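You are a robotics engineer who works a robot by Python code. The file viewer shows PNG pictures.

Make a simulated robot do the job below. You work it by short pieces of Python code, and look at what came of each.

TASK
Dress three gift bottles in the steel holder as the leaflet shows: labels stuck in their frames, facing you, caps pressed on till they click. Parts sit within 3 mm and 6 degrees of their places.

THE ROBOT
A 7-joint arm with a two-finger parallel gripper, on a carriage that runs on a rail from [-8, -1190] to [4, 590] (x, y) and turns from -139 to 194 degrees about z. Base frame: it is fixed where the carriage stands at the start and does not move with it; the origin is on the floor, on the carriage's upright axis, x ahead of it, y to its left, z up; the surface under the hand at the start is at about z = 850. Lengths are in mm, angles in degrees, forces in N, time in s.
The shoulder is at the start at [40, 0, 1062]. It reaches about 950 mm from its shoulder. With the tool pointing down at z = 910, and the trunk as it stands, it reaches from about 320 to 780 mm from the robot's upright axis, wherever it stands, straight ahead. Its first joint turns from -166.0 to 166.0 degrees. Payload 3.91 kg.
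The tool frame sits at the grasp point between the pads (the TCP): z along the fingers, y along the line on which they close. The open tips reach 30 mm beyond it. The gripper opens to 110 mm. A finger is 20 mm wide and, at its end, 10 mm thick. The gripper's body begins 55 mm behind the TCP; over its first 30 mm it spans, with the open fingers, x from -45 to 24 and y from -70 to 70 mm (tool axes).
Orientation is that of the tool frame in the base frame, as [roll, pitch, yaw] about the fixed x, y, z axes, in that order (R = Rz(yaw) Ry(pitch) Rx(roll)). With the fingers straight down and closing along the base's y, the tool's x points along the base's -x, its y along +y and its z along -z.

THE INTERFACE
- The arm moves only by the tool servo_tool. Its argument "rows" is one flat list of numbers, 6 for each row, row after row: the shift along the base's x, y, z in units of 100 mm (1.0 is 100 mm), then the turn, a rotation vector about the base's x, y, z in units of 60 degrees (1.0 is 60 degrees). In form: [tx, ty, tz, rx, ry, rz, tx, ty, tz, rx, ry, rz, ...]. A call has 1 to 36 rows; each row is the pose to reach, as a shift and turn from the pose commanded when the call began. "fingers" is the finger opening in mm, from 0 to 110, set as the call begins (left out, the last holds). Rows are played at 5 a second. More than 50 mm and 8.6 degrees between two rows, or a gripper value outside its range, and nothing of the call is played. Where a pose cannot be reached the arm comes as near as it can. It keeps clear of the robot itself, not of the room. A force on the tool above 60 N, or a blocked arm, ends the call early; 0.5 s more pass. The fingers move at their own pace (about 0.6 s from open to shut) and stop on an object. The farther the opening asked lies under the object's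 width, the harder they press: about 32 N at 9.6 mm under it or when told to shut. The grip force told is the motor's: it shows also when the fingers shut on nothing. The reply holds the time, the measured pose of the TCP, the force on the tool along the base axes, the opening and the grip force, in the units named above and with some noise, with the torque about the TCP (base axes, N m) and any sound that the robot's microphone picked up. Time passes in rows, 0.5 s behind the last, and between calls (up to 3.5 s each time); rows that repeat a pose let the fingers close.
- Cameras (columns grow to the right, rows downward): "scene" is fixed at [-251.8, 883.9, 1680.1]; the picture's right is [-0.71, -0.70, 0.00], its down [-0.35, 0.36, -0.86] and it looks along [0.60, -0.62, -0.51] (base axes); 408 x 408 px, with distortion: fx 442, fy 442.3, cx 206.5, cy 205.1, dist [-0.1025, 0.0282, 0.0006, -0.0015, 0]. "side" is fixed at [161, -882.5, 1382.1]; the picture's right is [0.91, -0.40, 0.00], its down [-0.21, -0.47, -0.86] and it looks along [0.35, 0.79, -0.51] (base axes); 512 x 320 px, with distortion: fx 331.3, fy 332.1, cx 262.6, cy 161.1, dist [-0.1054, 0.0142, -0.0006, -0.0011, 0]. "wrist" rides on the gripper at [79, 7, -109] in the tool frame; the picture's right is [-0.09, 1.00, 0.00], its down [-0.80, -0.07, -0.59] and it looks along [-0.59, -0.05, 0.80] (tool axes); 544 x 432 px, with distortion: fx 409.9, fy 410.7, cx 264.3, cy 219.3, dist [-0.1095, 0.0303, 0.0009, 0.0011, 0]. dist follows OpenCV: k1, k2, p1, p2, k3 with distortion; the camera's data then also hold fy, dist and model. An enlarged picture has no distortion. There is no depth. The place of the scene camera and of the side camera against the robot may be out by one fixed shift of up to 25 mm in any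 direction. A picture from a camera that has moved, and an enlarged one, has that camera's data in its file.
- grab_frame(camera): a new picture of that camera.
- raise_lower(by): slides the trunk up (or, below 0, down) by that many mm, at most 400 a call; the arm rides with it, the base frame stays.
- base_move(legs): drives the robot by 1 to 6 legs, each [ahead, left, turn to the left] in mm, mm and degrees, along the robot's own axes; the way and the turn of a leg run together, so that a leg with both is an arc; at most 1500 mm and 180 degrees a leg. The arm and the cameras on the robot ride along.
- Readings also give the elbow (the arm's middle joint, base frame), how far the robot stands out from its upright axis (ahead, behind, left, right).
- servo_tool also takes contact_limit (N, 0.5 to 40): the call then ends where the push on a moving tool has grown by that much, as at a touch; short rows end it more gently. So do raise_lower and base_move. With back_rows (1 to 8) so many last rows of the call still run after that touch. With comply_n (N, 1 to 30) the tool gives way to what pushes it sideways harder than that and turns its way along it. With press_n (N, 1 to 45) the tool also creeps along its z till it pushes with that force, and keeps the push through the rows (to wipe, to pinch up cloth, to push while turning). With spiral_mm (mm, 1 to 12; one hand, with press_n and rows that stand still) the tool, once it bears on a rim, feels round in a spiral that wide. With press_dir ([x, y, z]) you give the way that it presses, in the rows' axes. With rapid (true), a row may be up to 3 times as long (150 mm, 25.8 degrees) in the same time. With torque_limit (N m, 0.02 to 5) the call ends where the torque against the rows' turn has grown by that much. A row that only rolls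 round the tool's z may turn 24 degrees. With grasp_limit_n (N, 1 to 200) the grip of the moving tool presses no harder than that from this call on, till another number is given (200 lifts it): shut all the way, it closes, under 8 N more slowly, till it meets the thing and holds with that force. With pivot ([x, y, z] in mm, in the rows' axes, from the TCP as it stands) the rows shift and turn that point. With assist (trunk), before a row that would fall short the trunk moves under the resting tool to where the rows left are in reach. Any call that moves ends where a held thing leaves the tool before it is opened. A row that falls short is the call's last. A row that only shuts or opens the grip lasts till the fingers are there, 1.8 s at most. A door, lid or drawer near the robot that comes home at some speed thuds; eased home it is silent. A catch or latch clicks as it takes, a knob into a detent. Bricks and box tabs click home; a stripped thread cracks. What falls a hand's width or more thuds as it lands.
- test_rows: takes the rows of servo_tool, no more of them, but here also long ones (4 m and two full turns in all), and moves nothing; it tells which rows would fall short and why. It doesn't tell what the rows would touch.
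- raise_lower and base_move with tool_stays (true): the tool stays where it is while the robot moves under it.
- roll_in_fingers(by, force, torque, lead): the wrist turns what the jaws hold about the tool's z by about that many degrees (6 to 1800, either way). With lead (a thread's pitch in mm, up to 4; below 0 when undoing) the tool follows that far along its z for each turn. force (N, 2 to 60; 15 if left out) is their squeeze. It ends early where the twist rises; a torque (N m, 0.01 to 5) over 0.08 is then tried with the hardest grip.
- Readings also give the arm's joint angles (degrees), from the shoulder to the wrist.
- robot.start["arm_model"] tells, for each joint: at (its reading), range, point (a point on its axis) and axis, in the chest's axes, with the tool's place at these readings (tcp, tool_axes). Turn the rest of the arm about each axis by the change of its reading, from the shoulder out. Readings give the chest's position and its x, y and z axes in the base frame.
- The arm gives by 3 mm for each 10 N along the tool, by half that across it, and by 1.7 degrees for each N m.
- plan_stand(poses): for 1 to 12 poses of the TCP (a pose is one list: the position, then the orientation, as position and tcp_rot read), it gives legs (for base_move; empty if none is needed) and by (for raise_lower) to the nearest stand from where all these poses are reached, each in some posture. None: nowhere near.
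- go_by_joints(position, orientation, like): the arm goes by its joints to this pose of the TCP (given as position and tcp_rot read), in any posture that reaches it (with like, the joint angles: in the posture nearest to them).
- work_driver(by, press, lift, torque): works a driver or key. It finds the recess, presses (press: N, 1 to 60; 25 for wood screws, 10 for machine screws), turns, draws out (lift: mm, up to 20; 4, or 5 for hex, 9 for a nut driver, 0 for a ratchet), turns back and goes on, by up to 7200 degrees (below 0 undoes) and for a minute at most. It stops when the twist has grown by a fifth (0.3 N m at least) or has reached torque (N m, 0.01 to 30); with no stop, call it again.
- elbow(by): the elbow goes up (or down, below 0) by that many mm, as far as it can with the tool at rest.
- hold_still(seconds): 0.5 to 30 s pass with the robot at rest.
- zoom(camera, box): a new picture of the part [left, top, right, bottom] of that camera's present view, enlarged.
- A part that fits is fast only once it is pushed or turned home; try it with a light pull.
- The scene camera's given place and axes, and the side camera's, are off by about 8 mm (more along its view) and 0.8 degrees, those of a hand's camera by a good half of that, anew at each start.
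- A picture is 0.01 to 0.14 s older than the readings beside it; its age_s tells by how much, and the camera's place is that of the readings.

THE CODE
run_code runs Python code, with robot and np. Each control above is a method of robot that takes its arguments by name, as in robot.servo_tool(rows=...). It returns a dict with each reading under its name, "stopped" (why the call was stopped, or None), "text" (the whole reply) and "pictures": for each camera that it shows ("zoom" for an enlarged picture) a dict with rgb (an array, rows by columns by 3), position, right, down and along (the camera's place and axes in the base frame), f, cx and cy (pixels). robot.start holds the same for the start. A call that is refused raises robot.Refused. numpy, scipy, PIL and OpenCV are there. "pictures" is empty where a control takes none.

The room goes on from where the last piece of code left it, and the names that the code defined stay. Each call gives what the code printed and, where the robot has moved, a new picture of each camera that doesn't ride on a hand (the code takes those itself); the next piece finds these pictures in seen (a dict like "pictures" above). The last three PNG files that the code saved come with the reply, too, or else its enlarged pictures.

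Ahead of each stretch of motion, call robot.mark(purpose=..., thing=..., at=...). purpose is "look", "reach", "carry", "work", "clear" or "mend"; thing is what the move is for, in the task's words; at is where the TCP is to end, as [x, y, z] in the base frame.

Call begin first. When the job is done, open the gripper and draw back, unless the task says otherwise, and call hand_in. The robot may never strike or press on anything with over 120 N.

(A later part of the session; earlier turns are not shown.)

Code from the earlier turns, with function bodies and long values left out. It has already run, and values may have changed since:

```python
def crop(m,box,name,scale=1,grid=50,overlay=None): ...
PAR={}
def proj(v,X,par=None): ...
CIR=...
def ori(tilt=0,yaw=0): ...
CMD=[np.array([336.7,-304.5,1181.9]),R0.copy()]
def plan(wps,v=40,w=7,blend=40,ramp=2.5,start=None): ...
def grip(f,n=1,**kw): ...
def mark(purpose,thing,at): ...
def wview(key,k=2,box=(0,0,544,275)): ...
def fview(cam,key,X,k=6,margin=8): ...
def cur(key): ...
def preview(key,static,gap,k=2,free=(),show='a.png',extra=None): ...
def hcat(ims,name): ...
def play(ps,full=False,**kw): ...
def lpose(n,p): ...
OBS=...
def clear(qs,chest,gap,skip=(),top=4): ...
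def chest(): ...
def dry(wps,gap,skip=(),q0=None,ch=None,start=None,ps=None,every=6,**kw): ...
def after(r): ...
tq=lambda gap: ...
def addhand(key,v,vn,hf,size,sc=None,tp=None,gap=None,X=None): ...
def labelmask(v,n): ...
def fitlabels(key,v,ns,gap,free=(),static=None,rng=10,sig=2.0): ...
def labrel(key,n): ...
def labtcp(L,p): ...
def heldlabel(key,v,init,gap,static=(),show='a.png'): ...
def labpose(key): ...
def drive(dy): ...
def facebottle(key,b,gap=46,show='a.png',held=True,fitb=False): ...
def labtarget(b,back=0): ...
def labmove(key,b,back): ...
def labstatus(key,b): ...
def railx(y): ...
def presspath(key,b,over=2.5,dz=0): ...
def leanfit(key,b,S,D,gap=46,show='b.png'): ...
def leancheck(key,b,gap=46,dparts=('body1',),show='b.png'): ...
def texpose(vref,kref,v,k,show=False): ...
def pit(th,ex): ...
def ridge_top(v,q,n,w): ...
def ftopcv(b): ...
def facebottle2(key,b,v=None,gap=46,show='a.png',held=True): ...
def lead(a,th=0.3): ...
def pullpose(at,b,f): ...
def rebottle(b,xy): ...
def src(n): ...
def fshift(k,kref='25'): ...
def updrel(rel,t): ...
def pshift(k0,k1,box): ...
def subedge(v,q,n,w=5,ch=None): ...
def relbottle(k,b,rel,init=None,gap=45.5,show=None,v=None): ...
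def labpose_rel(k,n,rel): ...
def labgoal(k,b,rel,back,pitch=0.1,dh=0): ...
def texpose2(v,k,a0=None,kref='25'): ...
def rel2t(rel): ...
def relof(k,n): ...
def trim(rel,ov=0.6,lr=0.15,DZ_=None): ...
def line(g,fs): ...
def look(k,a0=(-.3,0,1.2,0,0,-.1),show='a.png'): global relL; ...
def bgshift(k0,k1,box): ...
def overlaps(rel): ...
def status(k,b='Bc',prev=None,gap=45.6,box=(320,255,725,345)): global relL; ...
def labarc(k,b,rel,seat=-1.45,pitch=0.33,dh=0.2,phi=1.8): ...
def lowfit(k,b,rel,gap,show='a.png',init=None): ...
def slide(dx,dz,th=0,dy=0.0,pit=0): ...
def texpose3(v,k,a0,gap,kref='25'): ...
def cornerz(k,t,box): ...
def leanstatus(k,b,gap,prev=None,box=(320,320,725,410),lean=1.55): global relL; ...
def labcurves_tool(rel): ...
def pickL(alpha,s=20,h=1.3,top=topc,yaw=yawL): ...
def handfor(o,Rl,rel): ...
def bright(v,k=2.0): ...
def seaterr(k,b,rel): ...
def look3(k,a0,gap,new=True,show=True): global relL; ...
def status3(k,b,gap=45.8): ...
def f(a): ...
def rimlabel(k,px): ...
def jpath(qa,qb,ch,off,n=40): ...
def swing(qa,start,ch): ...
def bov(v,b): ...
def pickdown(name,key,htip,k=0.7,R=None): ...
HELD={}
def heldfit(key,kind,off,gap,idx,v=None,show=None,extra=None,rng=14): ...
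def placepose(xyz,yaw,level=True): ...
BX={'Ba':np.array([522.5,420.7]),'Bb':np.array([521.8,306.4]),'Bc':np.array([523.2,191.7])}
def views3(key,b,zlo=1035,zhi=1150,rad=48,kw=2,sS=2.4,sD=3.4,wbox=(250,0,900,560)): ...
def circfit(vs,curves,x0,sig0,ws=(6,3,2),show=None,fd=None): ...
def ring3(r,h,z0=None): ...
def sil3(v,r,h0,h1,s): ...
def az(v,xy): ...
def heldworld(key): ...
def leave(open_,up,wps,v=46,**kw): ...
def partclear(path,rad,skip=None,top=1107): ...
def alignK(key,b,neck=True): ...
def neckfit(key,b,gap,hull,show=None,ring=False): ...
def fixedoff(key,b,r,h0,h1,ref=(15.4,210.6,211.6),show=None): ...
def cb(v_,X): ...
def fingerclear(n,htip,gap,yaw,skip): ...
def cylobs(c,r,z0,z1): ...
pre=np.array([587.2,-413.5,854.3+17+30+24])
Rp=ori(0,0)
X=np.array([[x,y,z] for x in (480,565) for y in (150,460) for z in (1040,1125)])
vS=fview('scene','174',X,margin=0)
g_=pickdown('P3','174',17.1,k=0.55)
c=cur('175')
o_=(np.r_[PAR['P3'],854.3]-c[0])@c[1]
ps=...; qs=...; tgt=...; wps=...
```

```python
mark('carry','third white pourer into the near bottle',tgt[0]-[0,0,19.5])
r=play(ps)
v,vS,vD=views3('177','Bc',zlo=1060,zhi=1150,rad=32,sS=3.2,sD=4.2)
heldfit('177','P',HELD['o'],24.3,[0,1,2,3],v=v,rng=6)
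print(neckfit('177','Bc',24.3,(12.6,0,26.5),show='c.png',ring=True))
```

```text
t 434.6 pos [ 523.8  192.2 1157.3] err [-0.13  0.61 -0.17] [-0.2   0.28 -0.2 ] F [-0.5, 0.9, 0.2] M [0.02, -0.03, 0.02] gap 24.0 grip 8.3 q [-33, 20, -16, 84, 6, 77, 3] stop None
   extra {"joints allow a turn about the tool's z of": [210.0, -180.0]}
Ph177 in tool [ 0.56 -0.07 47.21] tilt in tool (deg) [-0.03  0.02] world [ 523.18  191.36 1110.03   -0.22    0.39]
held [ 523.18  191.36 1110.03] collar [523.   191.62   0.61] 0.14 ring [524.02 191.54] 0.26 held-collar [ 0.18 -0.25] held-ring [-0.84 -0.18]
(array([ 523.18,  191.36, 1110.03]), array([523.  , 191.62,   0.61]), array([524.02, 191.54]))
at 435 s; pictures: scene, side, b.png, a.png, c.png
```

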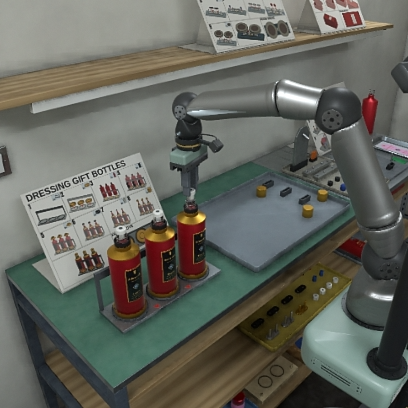

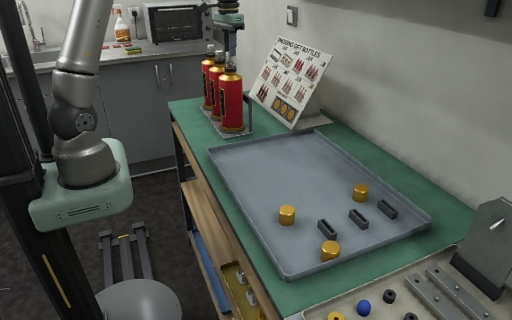

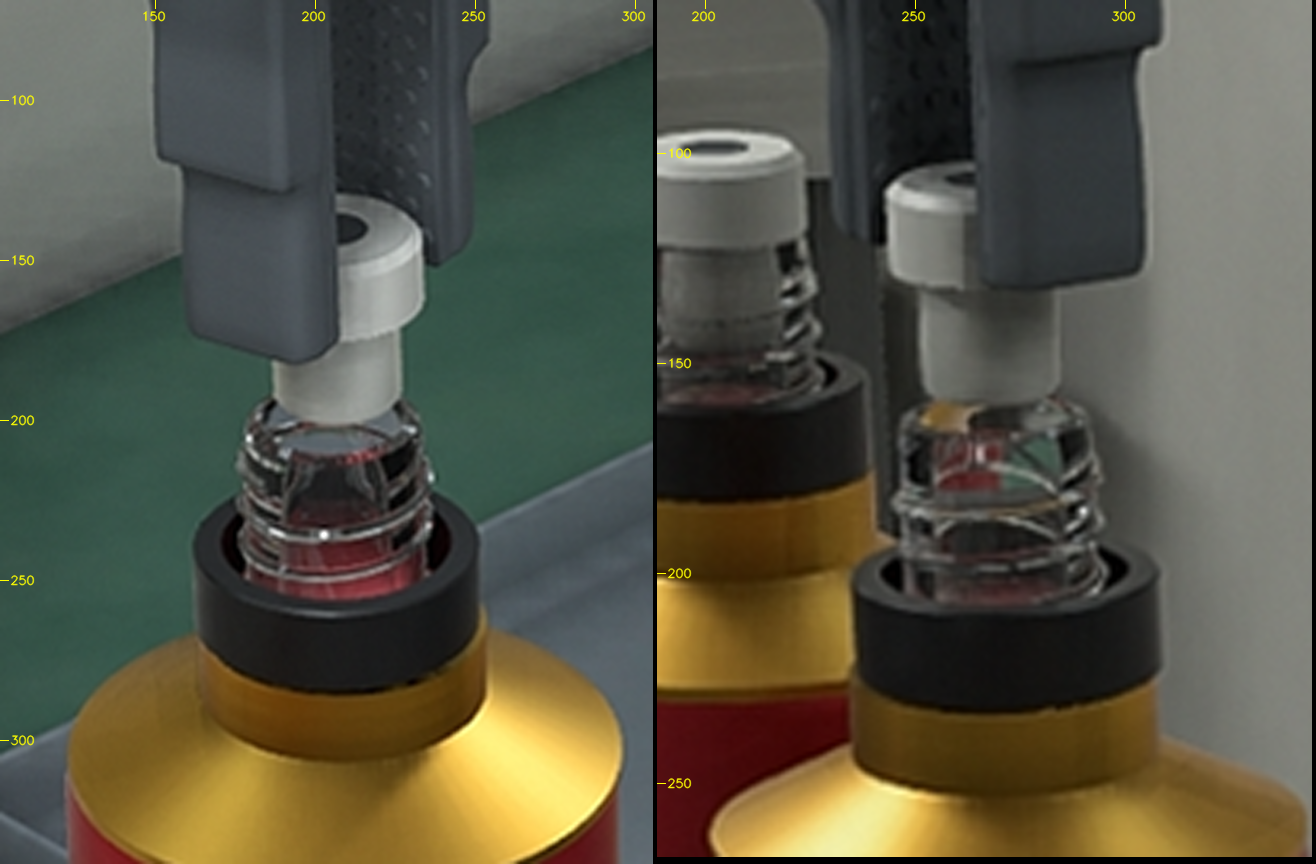

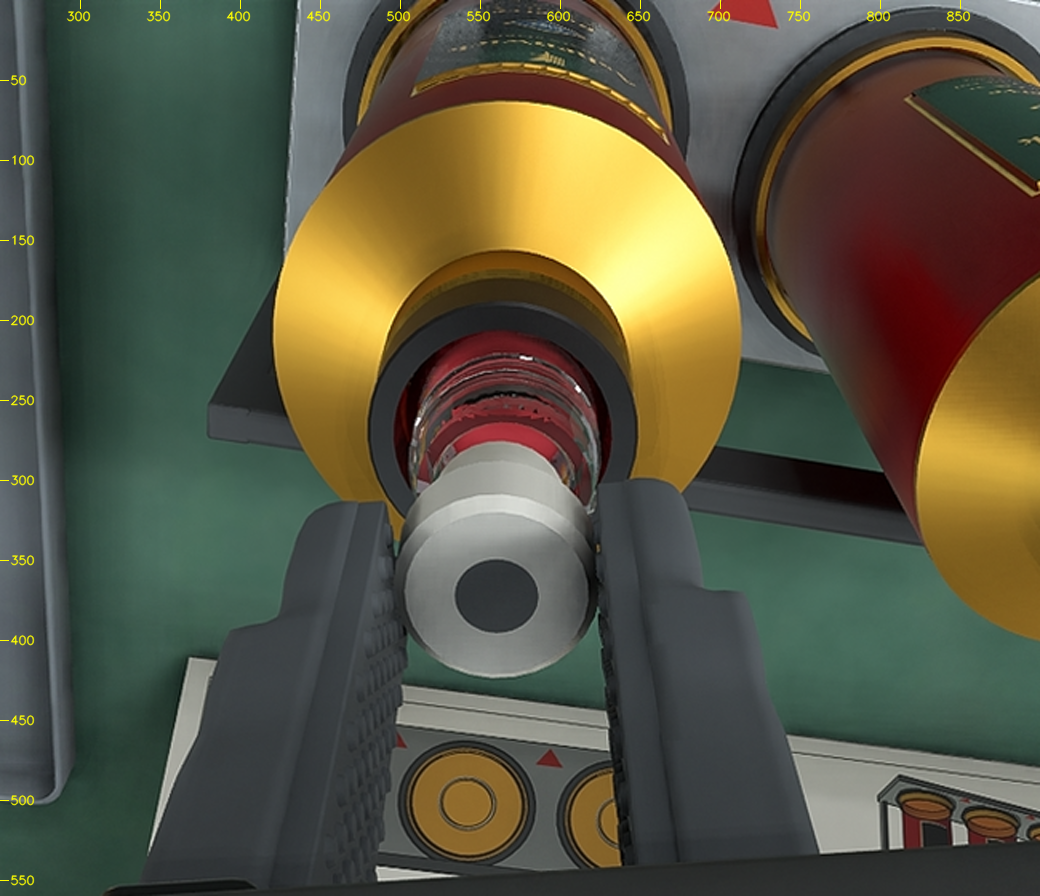

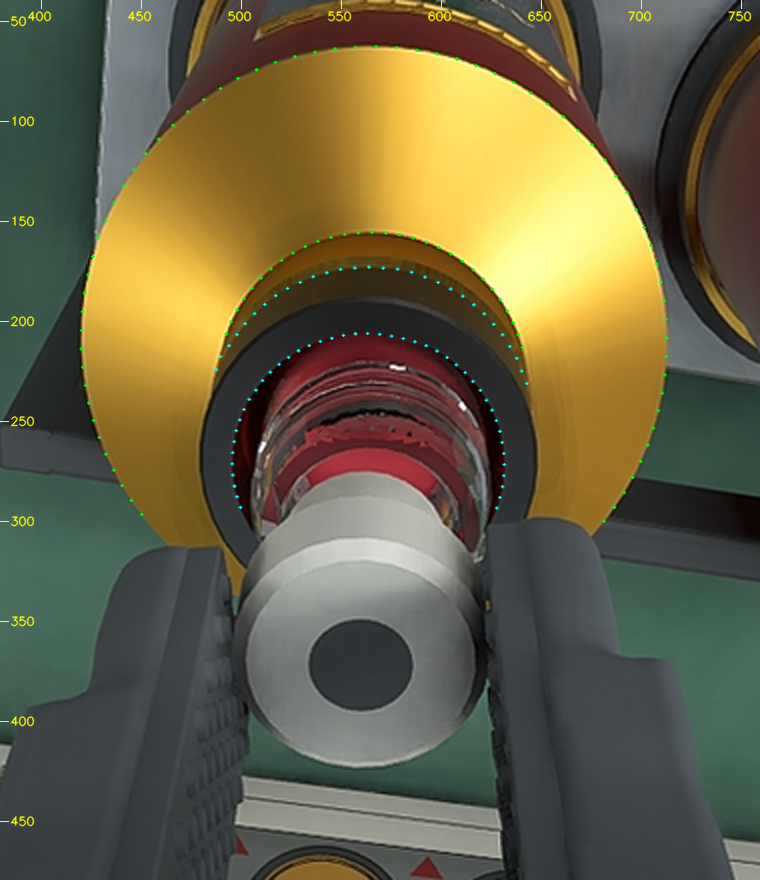

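```python
p0=CMD[0].copy(); R_=CMD[1].copy(); d=np.array([0.3,0.35])
r=play([(p0+np.r_[d,-z],R_) for z in (1.0,3.0,6.5,10.5,14.5,17.4,19.0)],contact_limit=3.0)
v,vS,vD=views3('178','Bc',zlo=1060,zhi=1150,rad=32,sS=3.2,sD=4.2)
print(neckfit('178','Bc',24.3,(12.6,0,26.5),ring=True))
```

```text
t 436.3 pos [ 524.6  190.8 1138.4] err [ 0.37 -1.14 -0.07] [-0.2   0.28 -0.2 ] F [0.7, -0.9, 0.8] M [0.04, 0.0, -0.03] gap 24.0 grip 8.1 q [-34, 21, -18, 86, 6, 75, 2] stop None
   extra {"joints allow a turn about the tool's z of": [210.0, -180.0]}
held [ 523.77  190.99 1091.09] collar [522.88 190.54   0.27] 0.16 ring [523.91 190.47] 0.22 held-collar [0.9  0.45] held-ring [-0.13  0.51]
(array([ 523.77,  190.99, 1091.09]), array([522.88, 190.54,   0.27]), array([523.91, 190.47]))
at 436 s; pictures: scene, side, b.png, a.png
```

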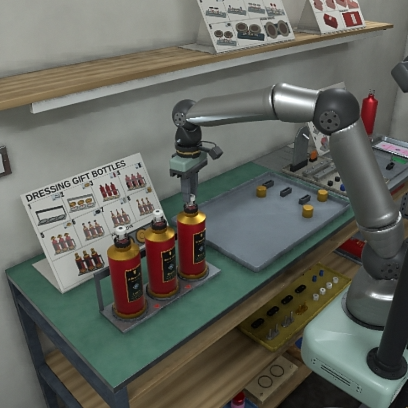

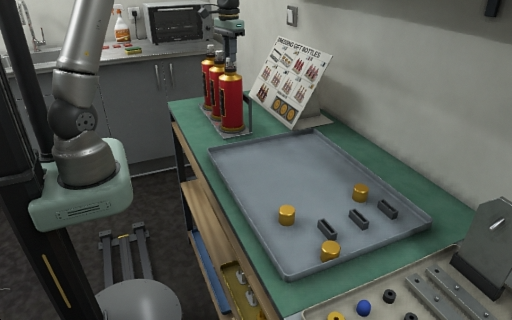

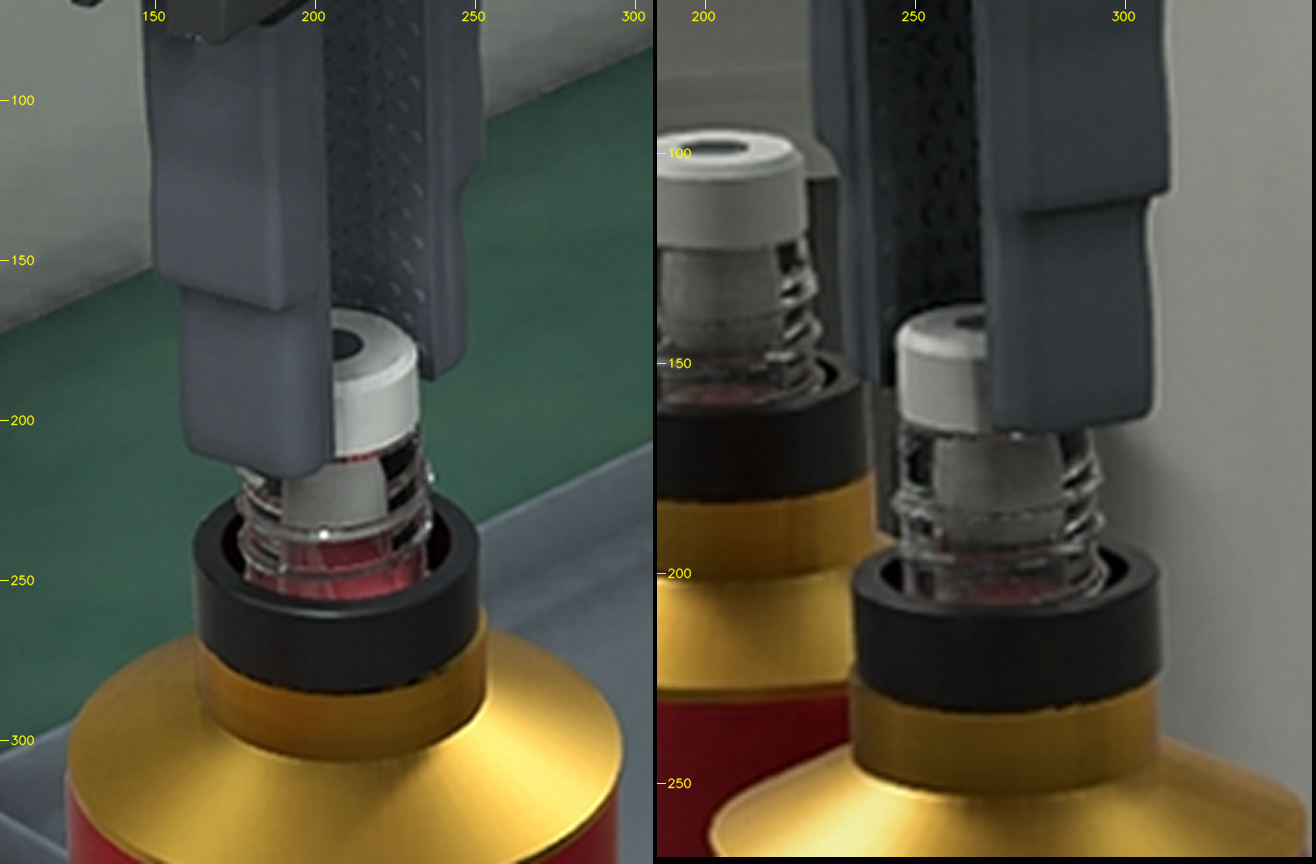

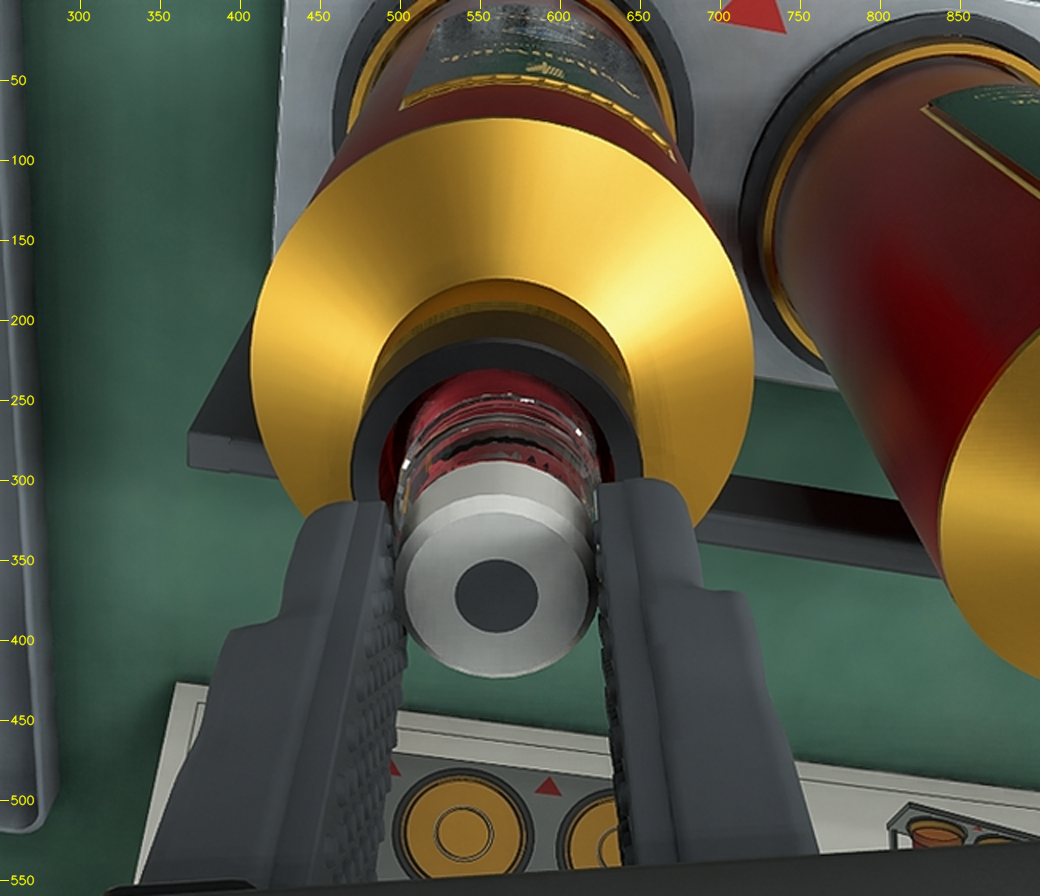

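```python
print(PAR['dH'],PAR['dO'],PAR['dB'],PAR['zs'],PAR['H1'],PAR['H2'],PAR['H3'],PAR['Ob1'],PAR['Ob2'],PAR['Ob3'])
for k in 'HOC':
    print(k,[ (np.round(f(PAR['d'+k]),2),m) for f,m in CIR[k]])
z1=robot.zoom(camera='scene',box=[60,225,120,285])['pictures']['zoom']['rgb']
z2=robot.zoom(camera='side',box=[250,75,310,135])['pictures']['zoom']['rgb']
from PIL import Image
a_=Image.fromarray(z1).resize((900,900),Image.LANCZOS); b_=Image.fromarray(z2).resize((900,int(900*z2.shape[0]/z2.shape[1])),Image.LANCZOS)
im=Image.new('RGB',(1800,900)); im.paste(a_,(0,0)); im.paste(b_,(900,0)); im.save('a.png')
```

```text
[49.34 44.61  5.52] [43.7  41.51 16.97] [ 38.8  185.3   15.   211.    11.32 240.96  36.6   14.   196.  ] [850.42 854.32 861.99 862.58] [522.32 421.04] [521.55 306.09] [520.83 191.16] [523.26 420.71] [521.27 306.46] [521.13 190.91]
H [(array([49.34,  5.52]), 'all'), (array([44.61,  5.52]), 'all'), (array([49.34,  0.  ]), 'near'), (array([44.61,  0.  ]), (120, 240))]
O [(array([43.7 , 16.97]), 'all'), (array([41.51, 16.97]), 'all'), (array([43.7,  0. ]), 'near')]
C [(array([17.98, 33.93]), 'all'), (array([19.75, 32.67]), 'near'), (array([19.75,  0.  ]), 'near')]
at 436 s; pictures: a.png
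```

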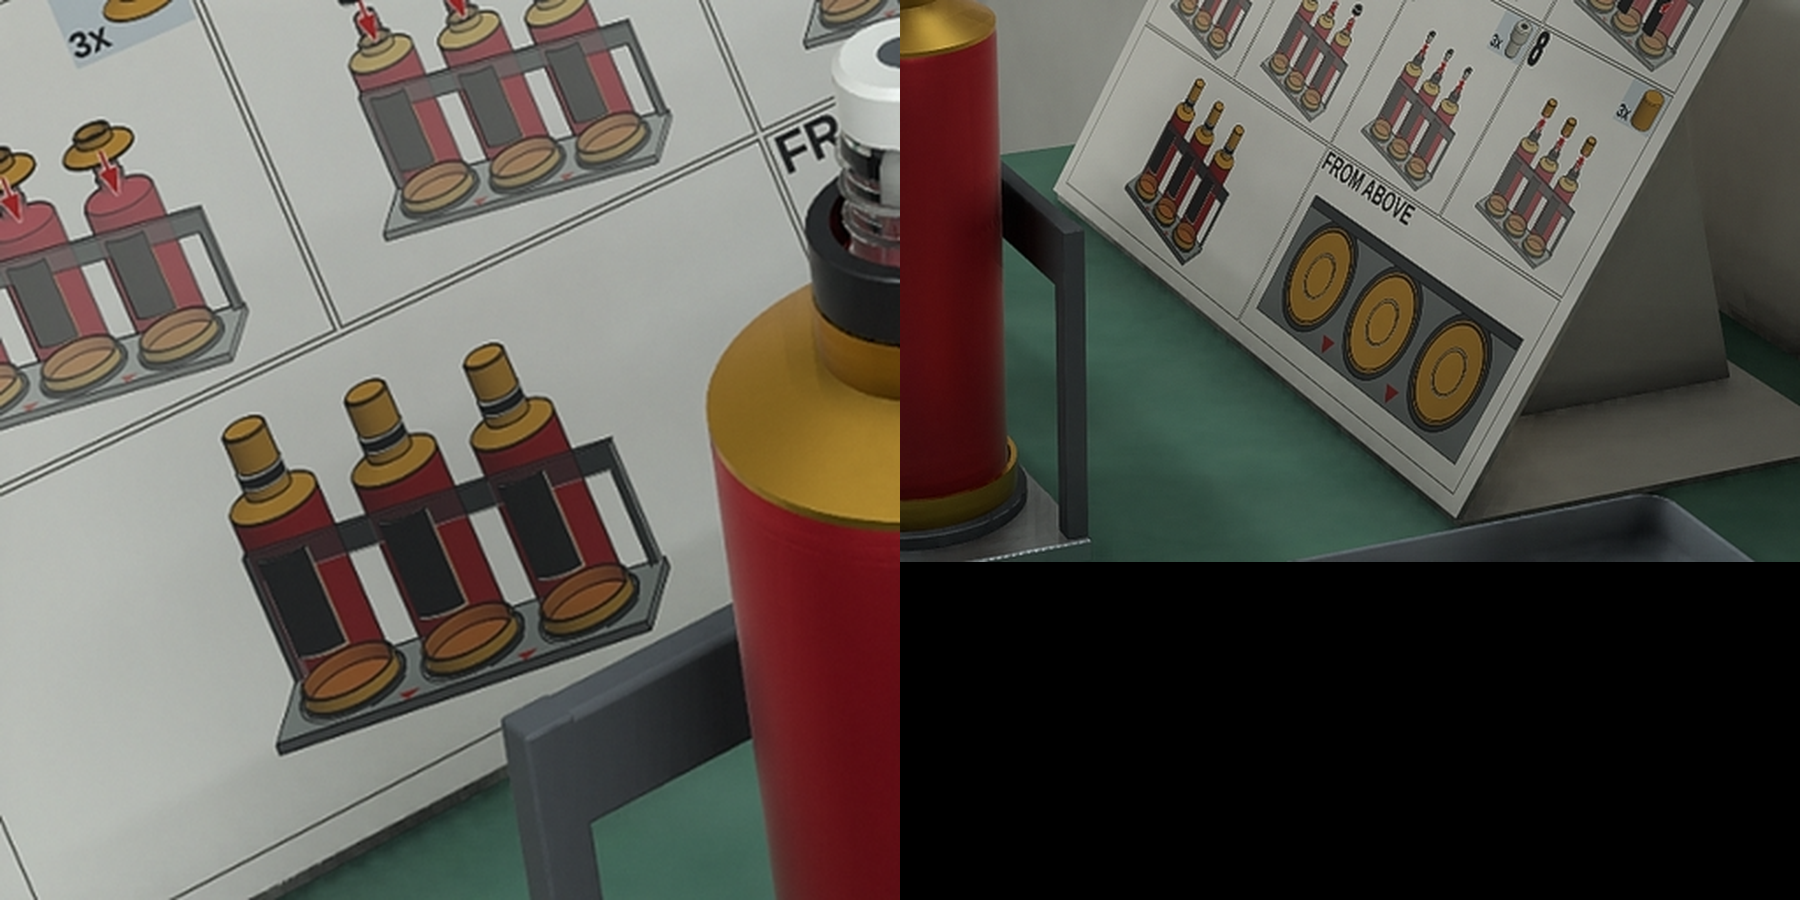

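```python
HC={'Ba':PAR['H1'],'Bb':PAR['H2'],'Bc':PAR['H3']}
def baseviews(key,b):
    X=np.array([[BX[b][0]+x,BX[b][1]+y,z] for x in (-52,52) for y in (-52,52) for z in (858,930)])
    return fview('scene',key+b,X,margin=0),fview('side',key+b,X,margin=0),X
ims=[]
for b in ['Bc','Ba']:
    vS,vD,X=baseviews('178',b)
    for v_ in (vS,vD):
        u=az(v_,HC[b])+np.radians(np.linspace(-110,110,40)); u2=az(v_,HC[b])+np.radians(np.linspace(-88,88,30))
        o=[(proj(v_,ring3(49.34,5.52,861.99)(u,HC[b])),(0,255,0)),(proj(v_,ring3(43.7,16.97,862.58)(u,HC[b])),(0,255,255))]
        for s in (-1,1): o.append((proj(v_,sil3(v_,38.8,20,70,s)(np.linspace(0,1,10),np.array(HC[b]))),(255,0,255)))
        ims.append(crop(v_,cb(v_,X),None,2.6 if v_ is vS else 3.3,50,o))
hcat(ims[:2],'a.png'); hcat(ims[2:],'b.png')
```

```text
at 436 s; pictures: a.png, b.png
```

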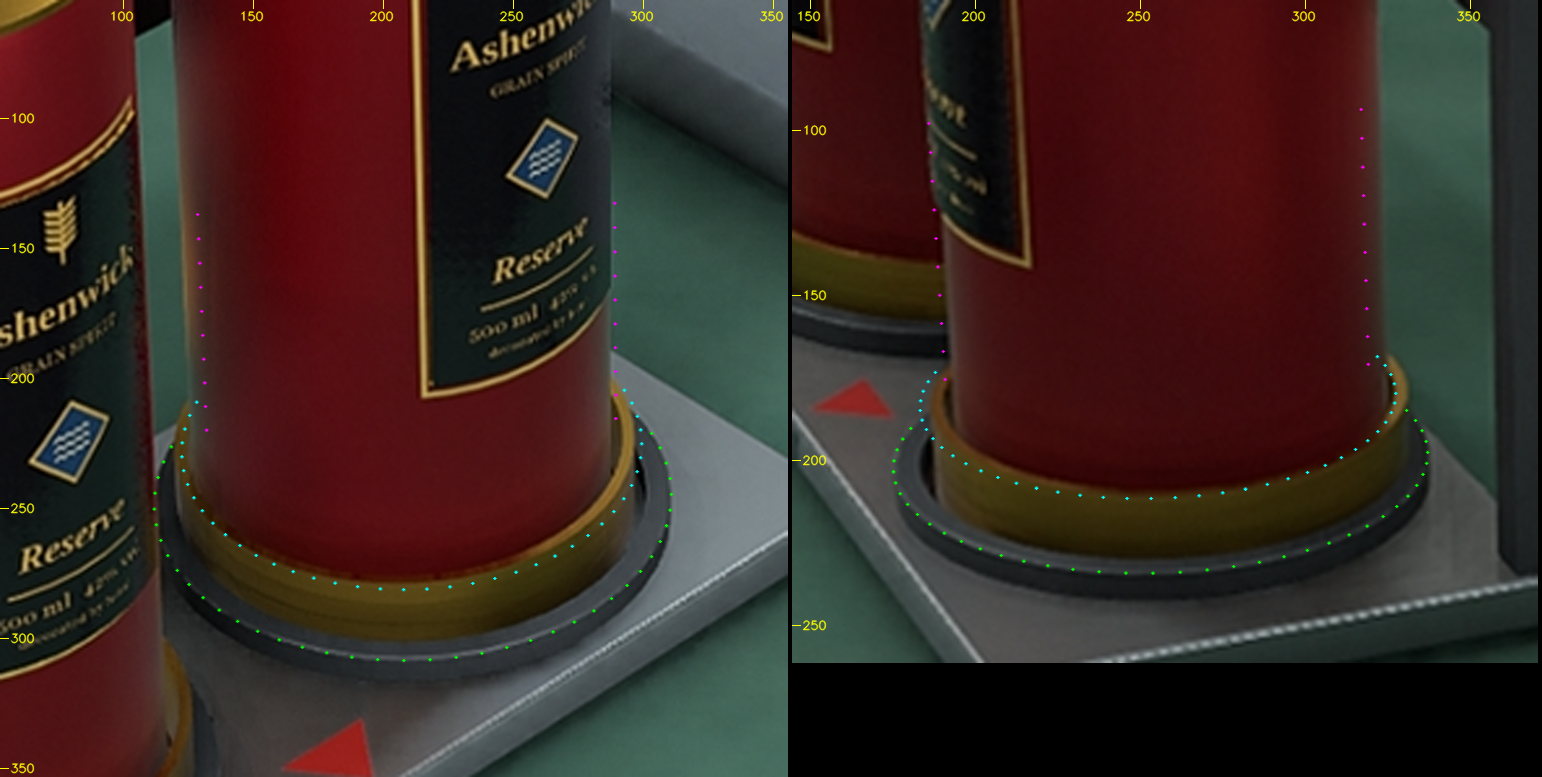

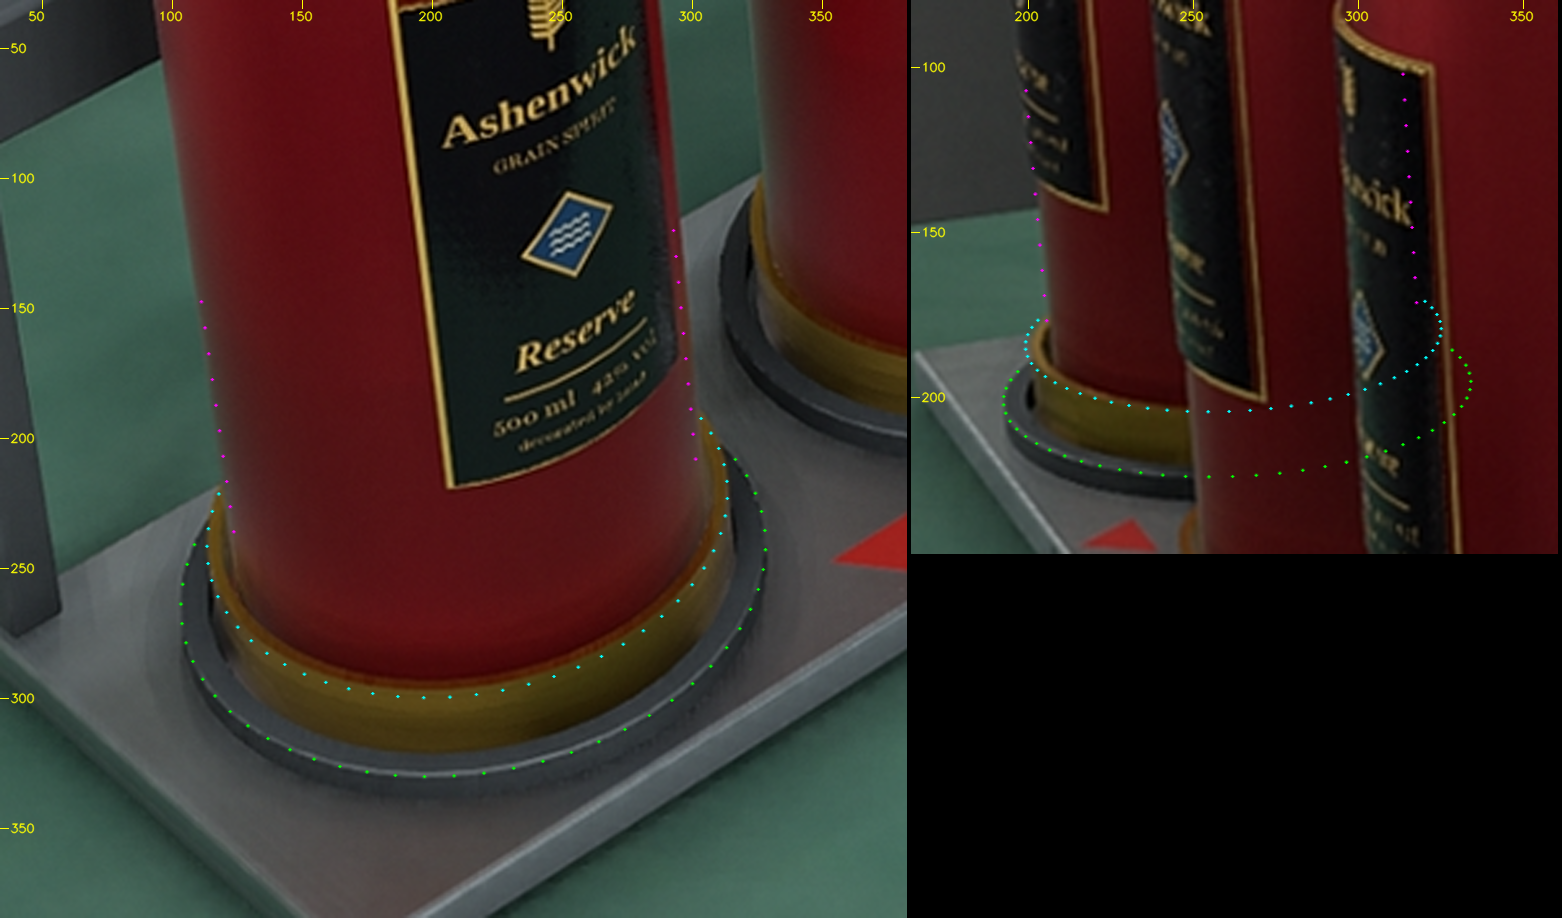

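```python
pre=np.array([469.6,-337.6,854.3+33.9+30+10]); Rp=ori(0,-8)
wps=[(np.array([508,30,1183.]),ori(0,9),80),(np.array([473,-300,1070.]),ori(0,-6),80),(pre+[0,0,50],Rp,25),(pre,Rp)]
ps=leave(52,44,wps,v=47)
qs=dry(None,52,ps=ps,skip=('Bc','TBc'),every=3)
for p,R_ in ps: print(np.round(p,1))
print(clear(qs[3:],chest(),52,top=6))
qs2=dry([(pre-[0,0,34],Rp)],52,q0=qs[-1],start=(pre,Rp),skip=('C1','bench'))
```

```text
rows 19 maxerr 0.0 max dq [5. 4. 2. 4. 3. 4. 5.] margin 35.2
    [-35  20 -18  87   6  74   2] [ 184   87 1407]
    [-33  17 -19  84   6  80   1] [ 172   72 1415]
    [-24  12 -25  93   5  76 -11] [ 149   32 1428]
    [-12  13 -31  98   7  71 -23] [ 161    9 1425]
    [  2  22 -35  96  13  67 -36] [ 208  -24 1405]
    [ 14  34 -33  94  21  58 -46] [ 268  -76 1360]
    [ 17  40 -31  96  25  51 -49] [ 293  -93 1333]
    [ 17  40 -31  96  25  51 -49] [ 293  -93 1333]
  clear [('C1', (13, 18, 'hand')), ('bench', (44, 18, 'hand')), ('TBb', (55, 0, 'hand')), ('stand1', (57, 18, 'hand'))]
[ 524.2  191.9 1138.5]
[ 524.2  191.9 1146.2]
[ 524.2  191.9 1169.2]
[ 521.2  161.6 1182.6]
[ 516.6  115.7 1182.7]
[ 512.    69.9 1181.2]
[ 507.3   24.4 1175.3]
[ 502.7  -20.3 1165. ]
[ 498.   -63.9 1150.8]
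[ 493.4 -107.4 1136. ]
[ 488.8 -150.8 1121.1]
[ 484.2 -194.2 1106.2]
[ 479.6 -237.5 1091.1]
[ 475.3 -278.4 1070.3]
[ 472.  -311.2 1038.5]
[ 470.3 -330.   996.5]
[ 469.6 -337.5  958.9]
[ 469.6 -337.6  935.9]
[ 469.6 -337.6  928.2]
[('C1', (13, 15, 'hand')), ('TBc', (31, 0, 'hand')), ('bench', (44, 15, 'hand')), ('Bc', (46, 0, 'hand')), ('stand1', (57, 15, 'hand')), ('trayF', (69, 15, 'hand'))]
rows 3 maxerr 0.0 max dq [1. 2. 1. 0. 1. 2. 1.] margin 50.3
    [ 17  41 -30  96  25  50 -49] [ 295  -95 1331]
    [ 18  43 -29  97  27  47 -51] [ 305 -101 1319]
  clear [('stand1', (51, 2, 'hand')), ('trayF', (63, 2, 'hand')), ('C2', (86, 2, 'hand')), ('stand2', (136, 2, 'hand'))]
at 436 s; pictures: none, as the robot has not moved
```

```python
mark('reach','first gold cap',pre)
r=play(ps,fingers=52.0)
v=preview('179',{'C1':[0,1,2]},52,k=2)
X=np.array([[x,y,z] for x in (480,565) for y in (150,460) for z in (1040,1125)])
vS=fview('scene','179',X,margin=0); vD=fview('side','179',X,margin=0)
hcat([crop(vS,cb(vS,X),None,1.6,50),crop(vD,cb(vD,X),None,2.4,50)],'b.png')
```

```text
t 440.8 pos [ 471.2 -337.5  927.9] err [ 1.6  0.1 -0.3] [ 0.2  -0.03  0.3 ] F [-0.2, 0.7, 0.5] M [-0.01, 0.02, 0.01] gap 51.8 grip 0.1 q [18, 40, -30, 96, 25, 51, -49] stop None
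   extra {"joints allow a turn about the tool's z of": [250.0, -180.0]}
shift [-2. -1.] vis-read [-0.53  0.09  0.25] vis-cmd [ 1.07  0.19 -0.05]
at 441 s; pictures: scene, side, a.png, b.png
```

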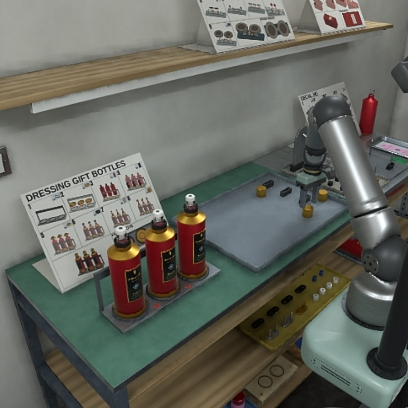

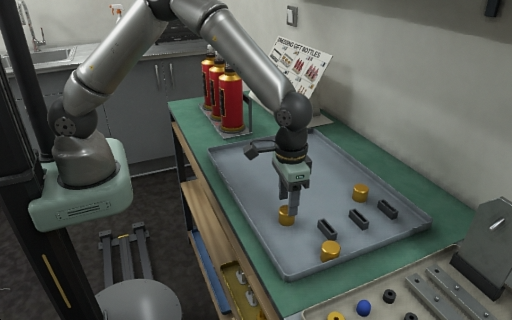

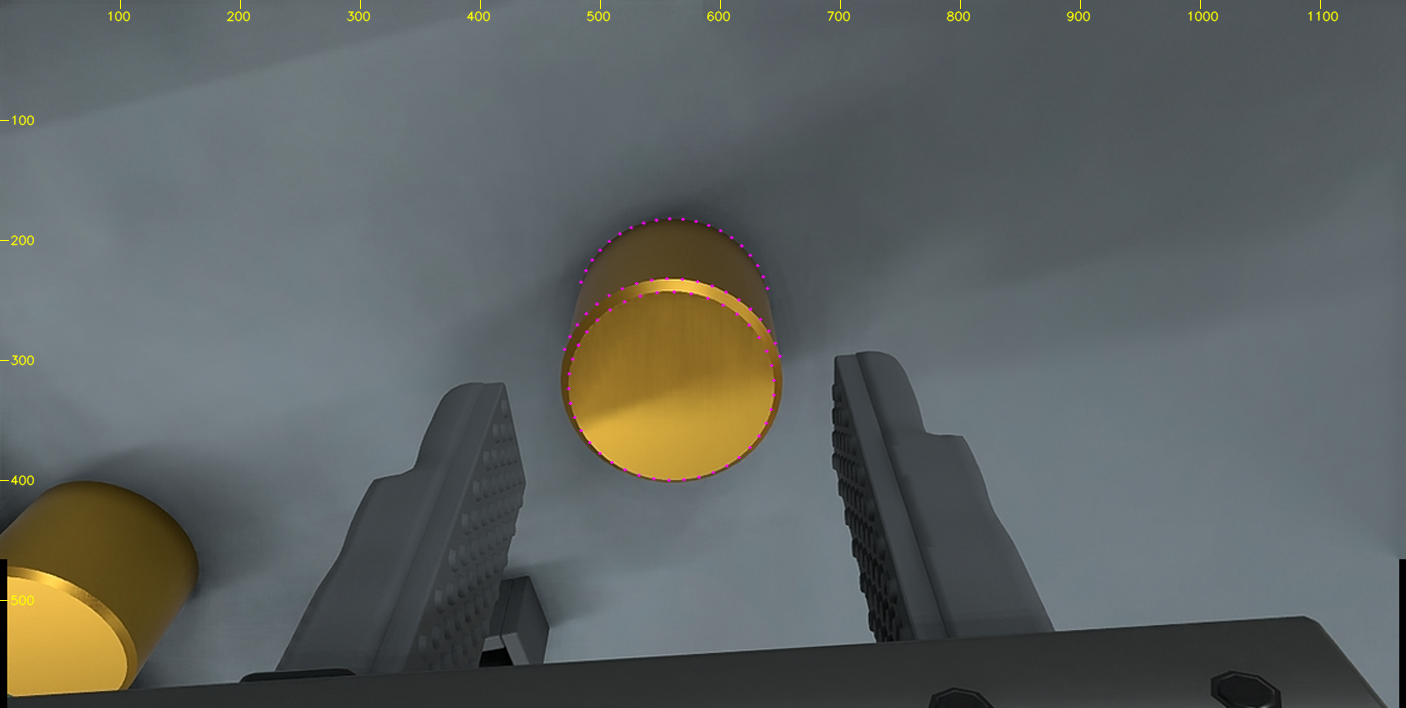

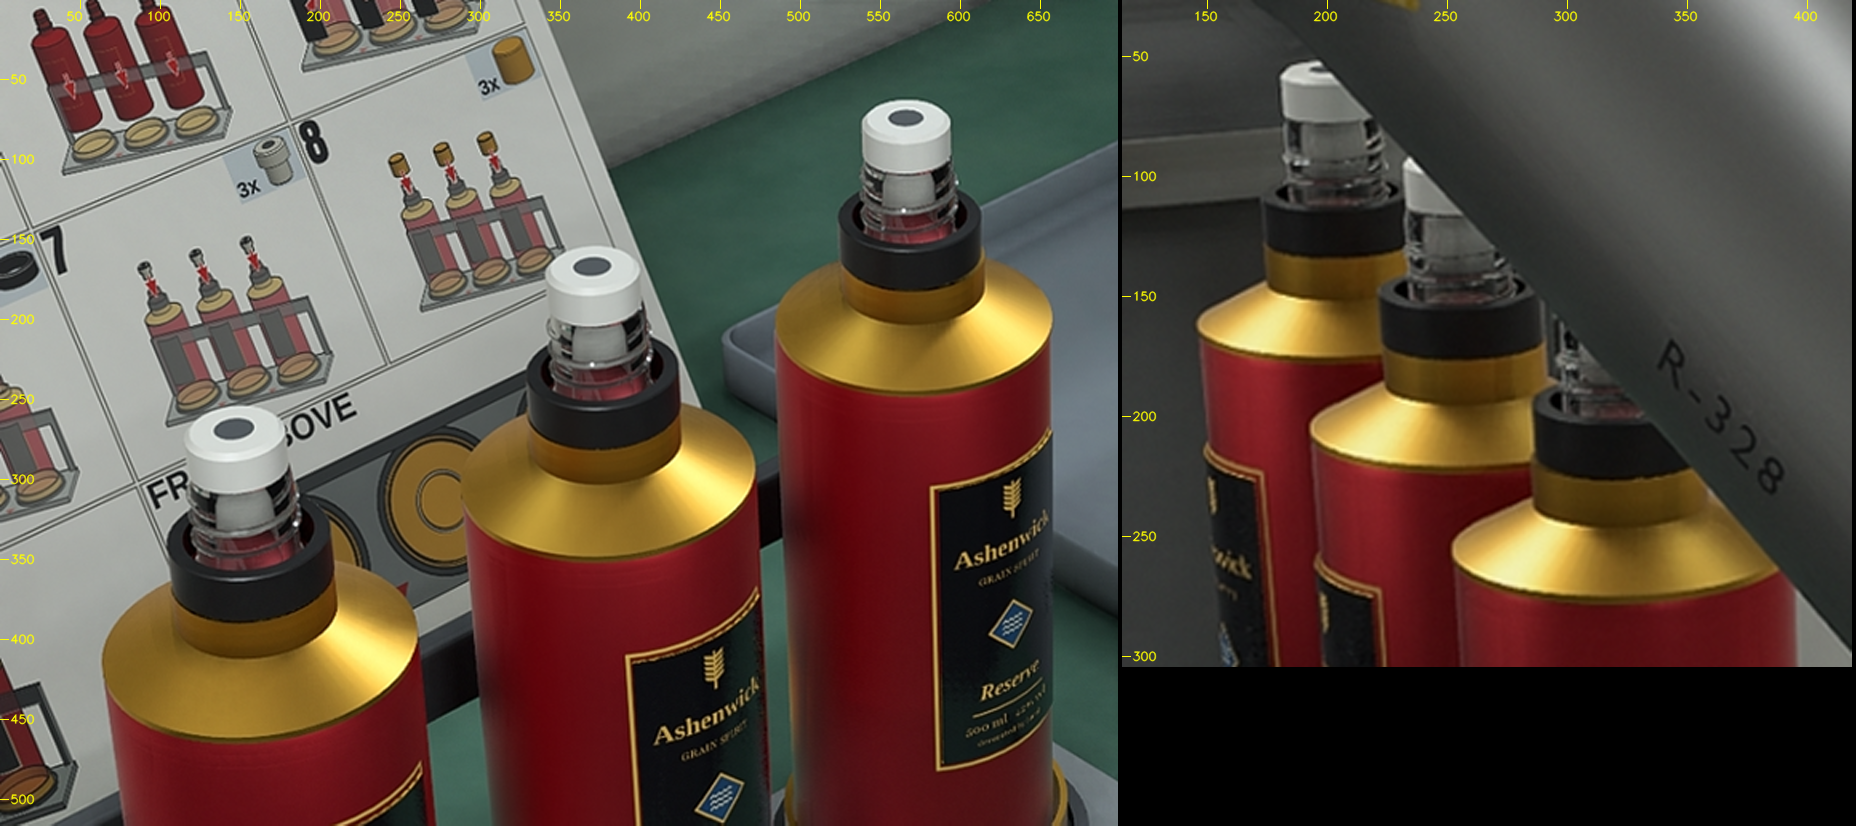

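```python
g_=pickdown('C1','179',8.0,k=0.55); print(g_[0], g_[0]-CMD[0])
mark('reach','first gold cap',g_[0])
r=play(line(g_,[0.25,0.62,0.9,1.0]),fingers=47.0)
v=preview('180',{'C1':[0,1,2]},47,k=2,show=None)
c=cur('180'); o_=(np.r_[PAR['C1'],854.3]-c[0])@c[1]; print('part in tool',o_)
if abs(o_[1])<1.6 and abs(o_[0])<2.5:
    r=grip(36,1)
    r=grip(29,1,grasp_limit_n=200)
    OBS.pop('C1',None)
    v=wview('181',2)
    heldfit('181','C',[o_[0],0,o_[2]],38.5,[0,1,2],v=v,show='a.png',rng=6)
    tgt=placepose([BX['Ba'][0]+0.4,BX['Ba'][1]+0.2,1121.5],20); p0=CMD[0].copy(); R_=CMD[1].copy()
    wps=[(p0+[0,0,55],R_,25),(np.array([445,-80,1140.]),ori(0,2),120),(np.array([440,300,1195.]),ori(0,17),90),(tgt[0]+[0,0,27],tgt[1],18),tgt]
    ps=plan(wps,v=47,w=8,ramp=3)
    qs=dry(None,40,ps=ps,every=3)
    path=[p+R@HELD['o'] for p,R in ps]
    for p in path: print(np.round(p,1))
    print(partclear(np.array(path),19.8,top=1117.5), partclear(np.array(path[:-3]),19.8,top=1117.5))
```

```text
[ 469.05 -337.7   892.35] [ -0.55  -0.1  -35.85]
t 442.2 pos [ 469.3 -338.6  891.3] err [ 0.25 -0.9  -1.05] [0.14 0.28 0.1 ] F [0.4, -0.3, 0.2] M [0.01, 0.01, 0.02] gap 46.4 grip 0.0 q [19, 43, -28, 96, 26, 48, -50] stop None
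   extra {"joints allow a turn about the tool's z of": [250.0, -180.0]}
shift [-4. -2.] vis-read [0.22 0.79 0.24] vis-cmd [ 0.47 -0.11 -0.81]
part in tool [-0.3   0.18 37.23]
t 444.1 pos [ 469.4 -338.6  891.3] err [ 0.35 -0.9  -1.05] [0.04 0.3  0.1 ] F [0.5, 0.2, -0.3] M [0.01, 0.02, 0.03] gap 38.8 grip 6.1 q [19, 43, -28, 96, 26, 48, -50] stop None
   extra {'mean force': [0.07, 0.04, -0.14], "joints allow a turn about the tool's z of": [250.0, -180.0]}
t 444.7 pos [ 469.4 -338.6  891.3] err [ 0.35 -0.9  -1.05] [0.04 0.3  0.1 ] F [1.0, 0.8, -0.5] M [0.0, -0.01, 0.02] gap 37.9 grip 30.8 q [19, 43, -28, 96, 26, 48, -50] stop None
   extra {'mean force': [-0.25, 0.12, 0.24], "joints allow a turn about the tool's z of": [250.0, -180.0]}
Ch181 in tool [-0.32 -0.05 37.3 ] tilt in tool (deg) [0.39 0.05] world [ 469.23 -338.36  854.26   -0.05   -0.08]
rows 23 maxerr 0.0 max dq [ 5.  8.  3. 14.  3.  5.  6.] margin 20.9
    [ 18  42 -29  97  26  48 -50] [ 301 -102 1322]
    [ 10  31 -32 101  20  54 -44] [ 256  -56 1373]
    [ -6  15 -34 108  10  60 -31] [ 173   -6 1421]
    [-19   4 -29 109   2  68 -13] [ 105    5 1439]
    [-30   3 -20 105   1  72   1] [  93   17 1441]
    [-39   9 -13  95   2  77  12] [ 118   54 1433]
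    [-44  24  -8  72   3  84  18] [ 180  128 1395]
    [-44  42  -7  46   5  93  19] [ 248  194 1320]
    [-44  42  -7  48   5  91  19] [ 246  193 1321]
  clear [('TBa', (8, 22, 'hand')), ('bench', (16, 0, 'hand')), ('Ba', (24, 22, 'hand')), ('TBb', (44, 18, 'hand'))]
[ 469.4 -337.8  862.7]
[ 469.4 -337.8  885.5]
[ 468.1 -323.8  919.8]
[ 464.7 -287.6  947.6]
[ 461.3 -251.1  974.9]
[ 457.9 -214.5 1002.2]
[ 454.5 -178.  1029.5]
[ 451.3 -140.3 1055.2]
[ 448.6 -100.4 1077.3]
[ 446.4  -58.4 1095.3]
[ 444.9  -14.8 1109. ]
[ 443.9   29.9 1118.5]
[ 443.3   75.1 1125.2]
[ 442.7  120.4 1131.7]
[ 442.1  165.7 1138.3]
[ 441.5  210.9 1144.8]
[ 443.9  256.2 1150.4]
[ 453.4  300.8 1153.7]
[ 471.3  342.7 1154. ]
[ 496.5  380.7 1151.5]
[ 518.1  411.7 1147.9]
[ 523.8  419.9 1129.1]
[ 523.8  419.9 1121.5]
{'Ba': 4.0, 'Bb': 41.6, 'Bc': 47.1} {'Ba': 34.6, 'Bb': 41.6, 'Bc': 47.1}
at 445 s; pictures: scene, side, a.png
```

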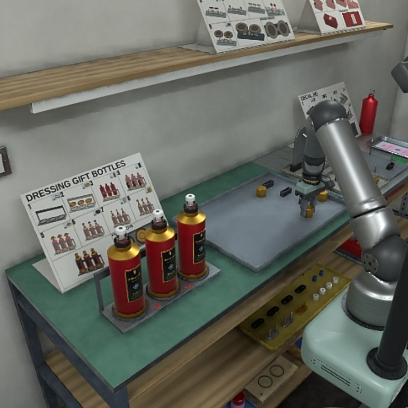

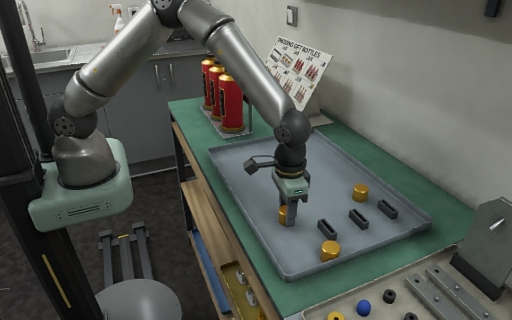

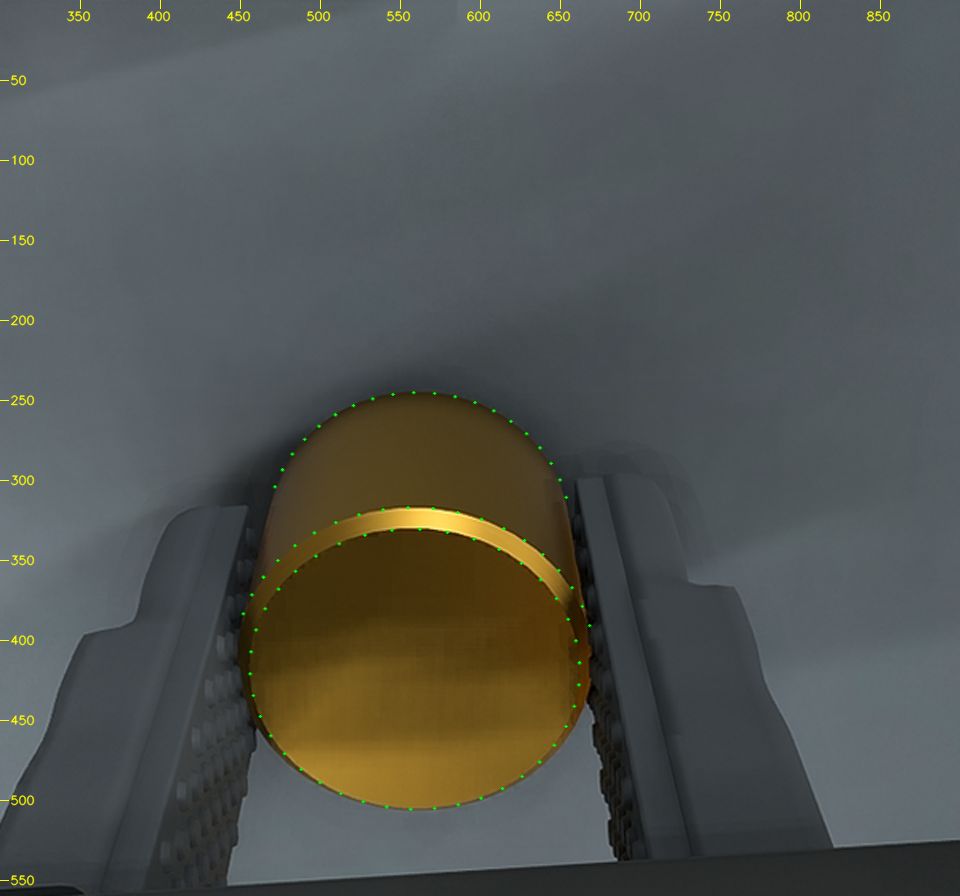

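```python
mark('carry','first gold cap onto the far bottle',tgt[0]-[0,0,34])
r=play(ps)
v,vS,vD=views3('182','Ba',zlo=1060,zhi=1165,rad=32,sS=3.0,sD=4.2)
heldfit('182','C',HELD['o'],38,[0,1,2],v=v,rng=6)
try: print(neckfit('182','Ba',38,(19.9,0,34),show='c.png',ring=True))
except Exception as e: print('fit',repr(e))
```

```text
t 449.7 pos [ 525.2  419.8 1158.8] err [ 1.47 -0.1  -0.01] [-0.08  0.08 -0.1 ] F [0.5, -0.2, -0.7] M [-0.04, 0.02, 0.01] gap 37.9 grip 30.0 q [-43, 42, -7, 47, 5, 92, 18] stop None
   extra {"joints allow a turn about the tool's z of": [160.0, -200.0]}
Ch182 in tool [ 0.05 -0.02 36.39] tilt in tool (deg) [0.38 0.01] world [ 524.09  419.63 1122.28   -0.05    0.1 ]
held [ 524.09  419.63 1122.28] collar [522.88 420.14   0.5 ] 0.08 ring [522.93 419.83] 0.21 held-collar [ 1.22 -0.52] held-ring [ 1.16 -0.2 ]
(array([ 524.09,  419.63, 1122.28]), array([522.88, 420.14,   0.5 ]), array([522.93, 419.83]))
at 450 s; pictures: scene, side, b.png, a.png, c.png
```

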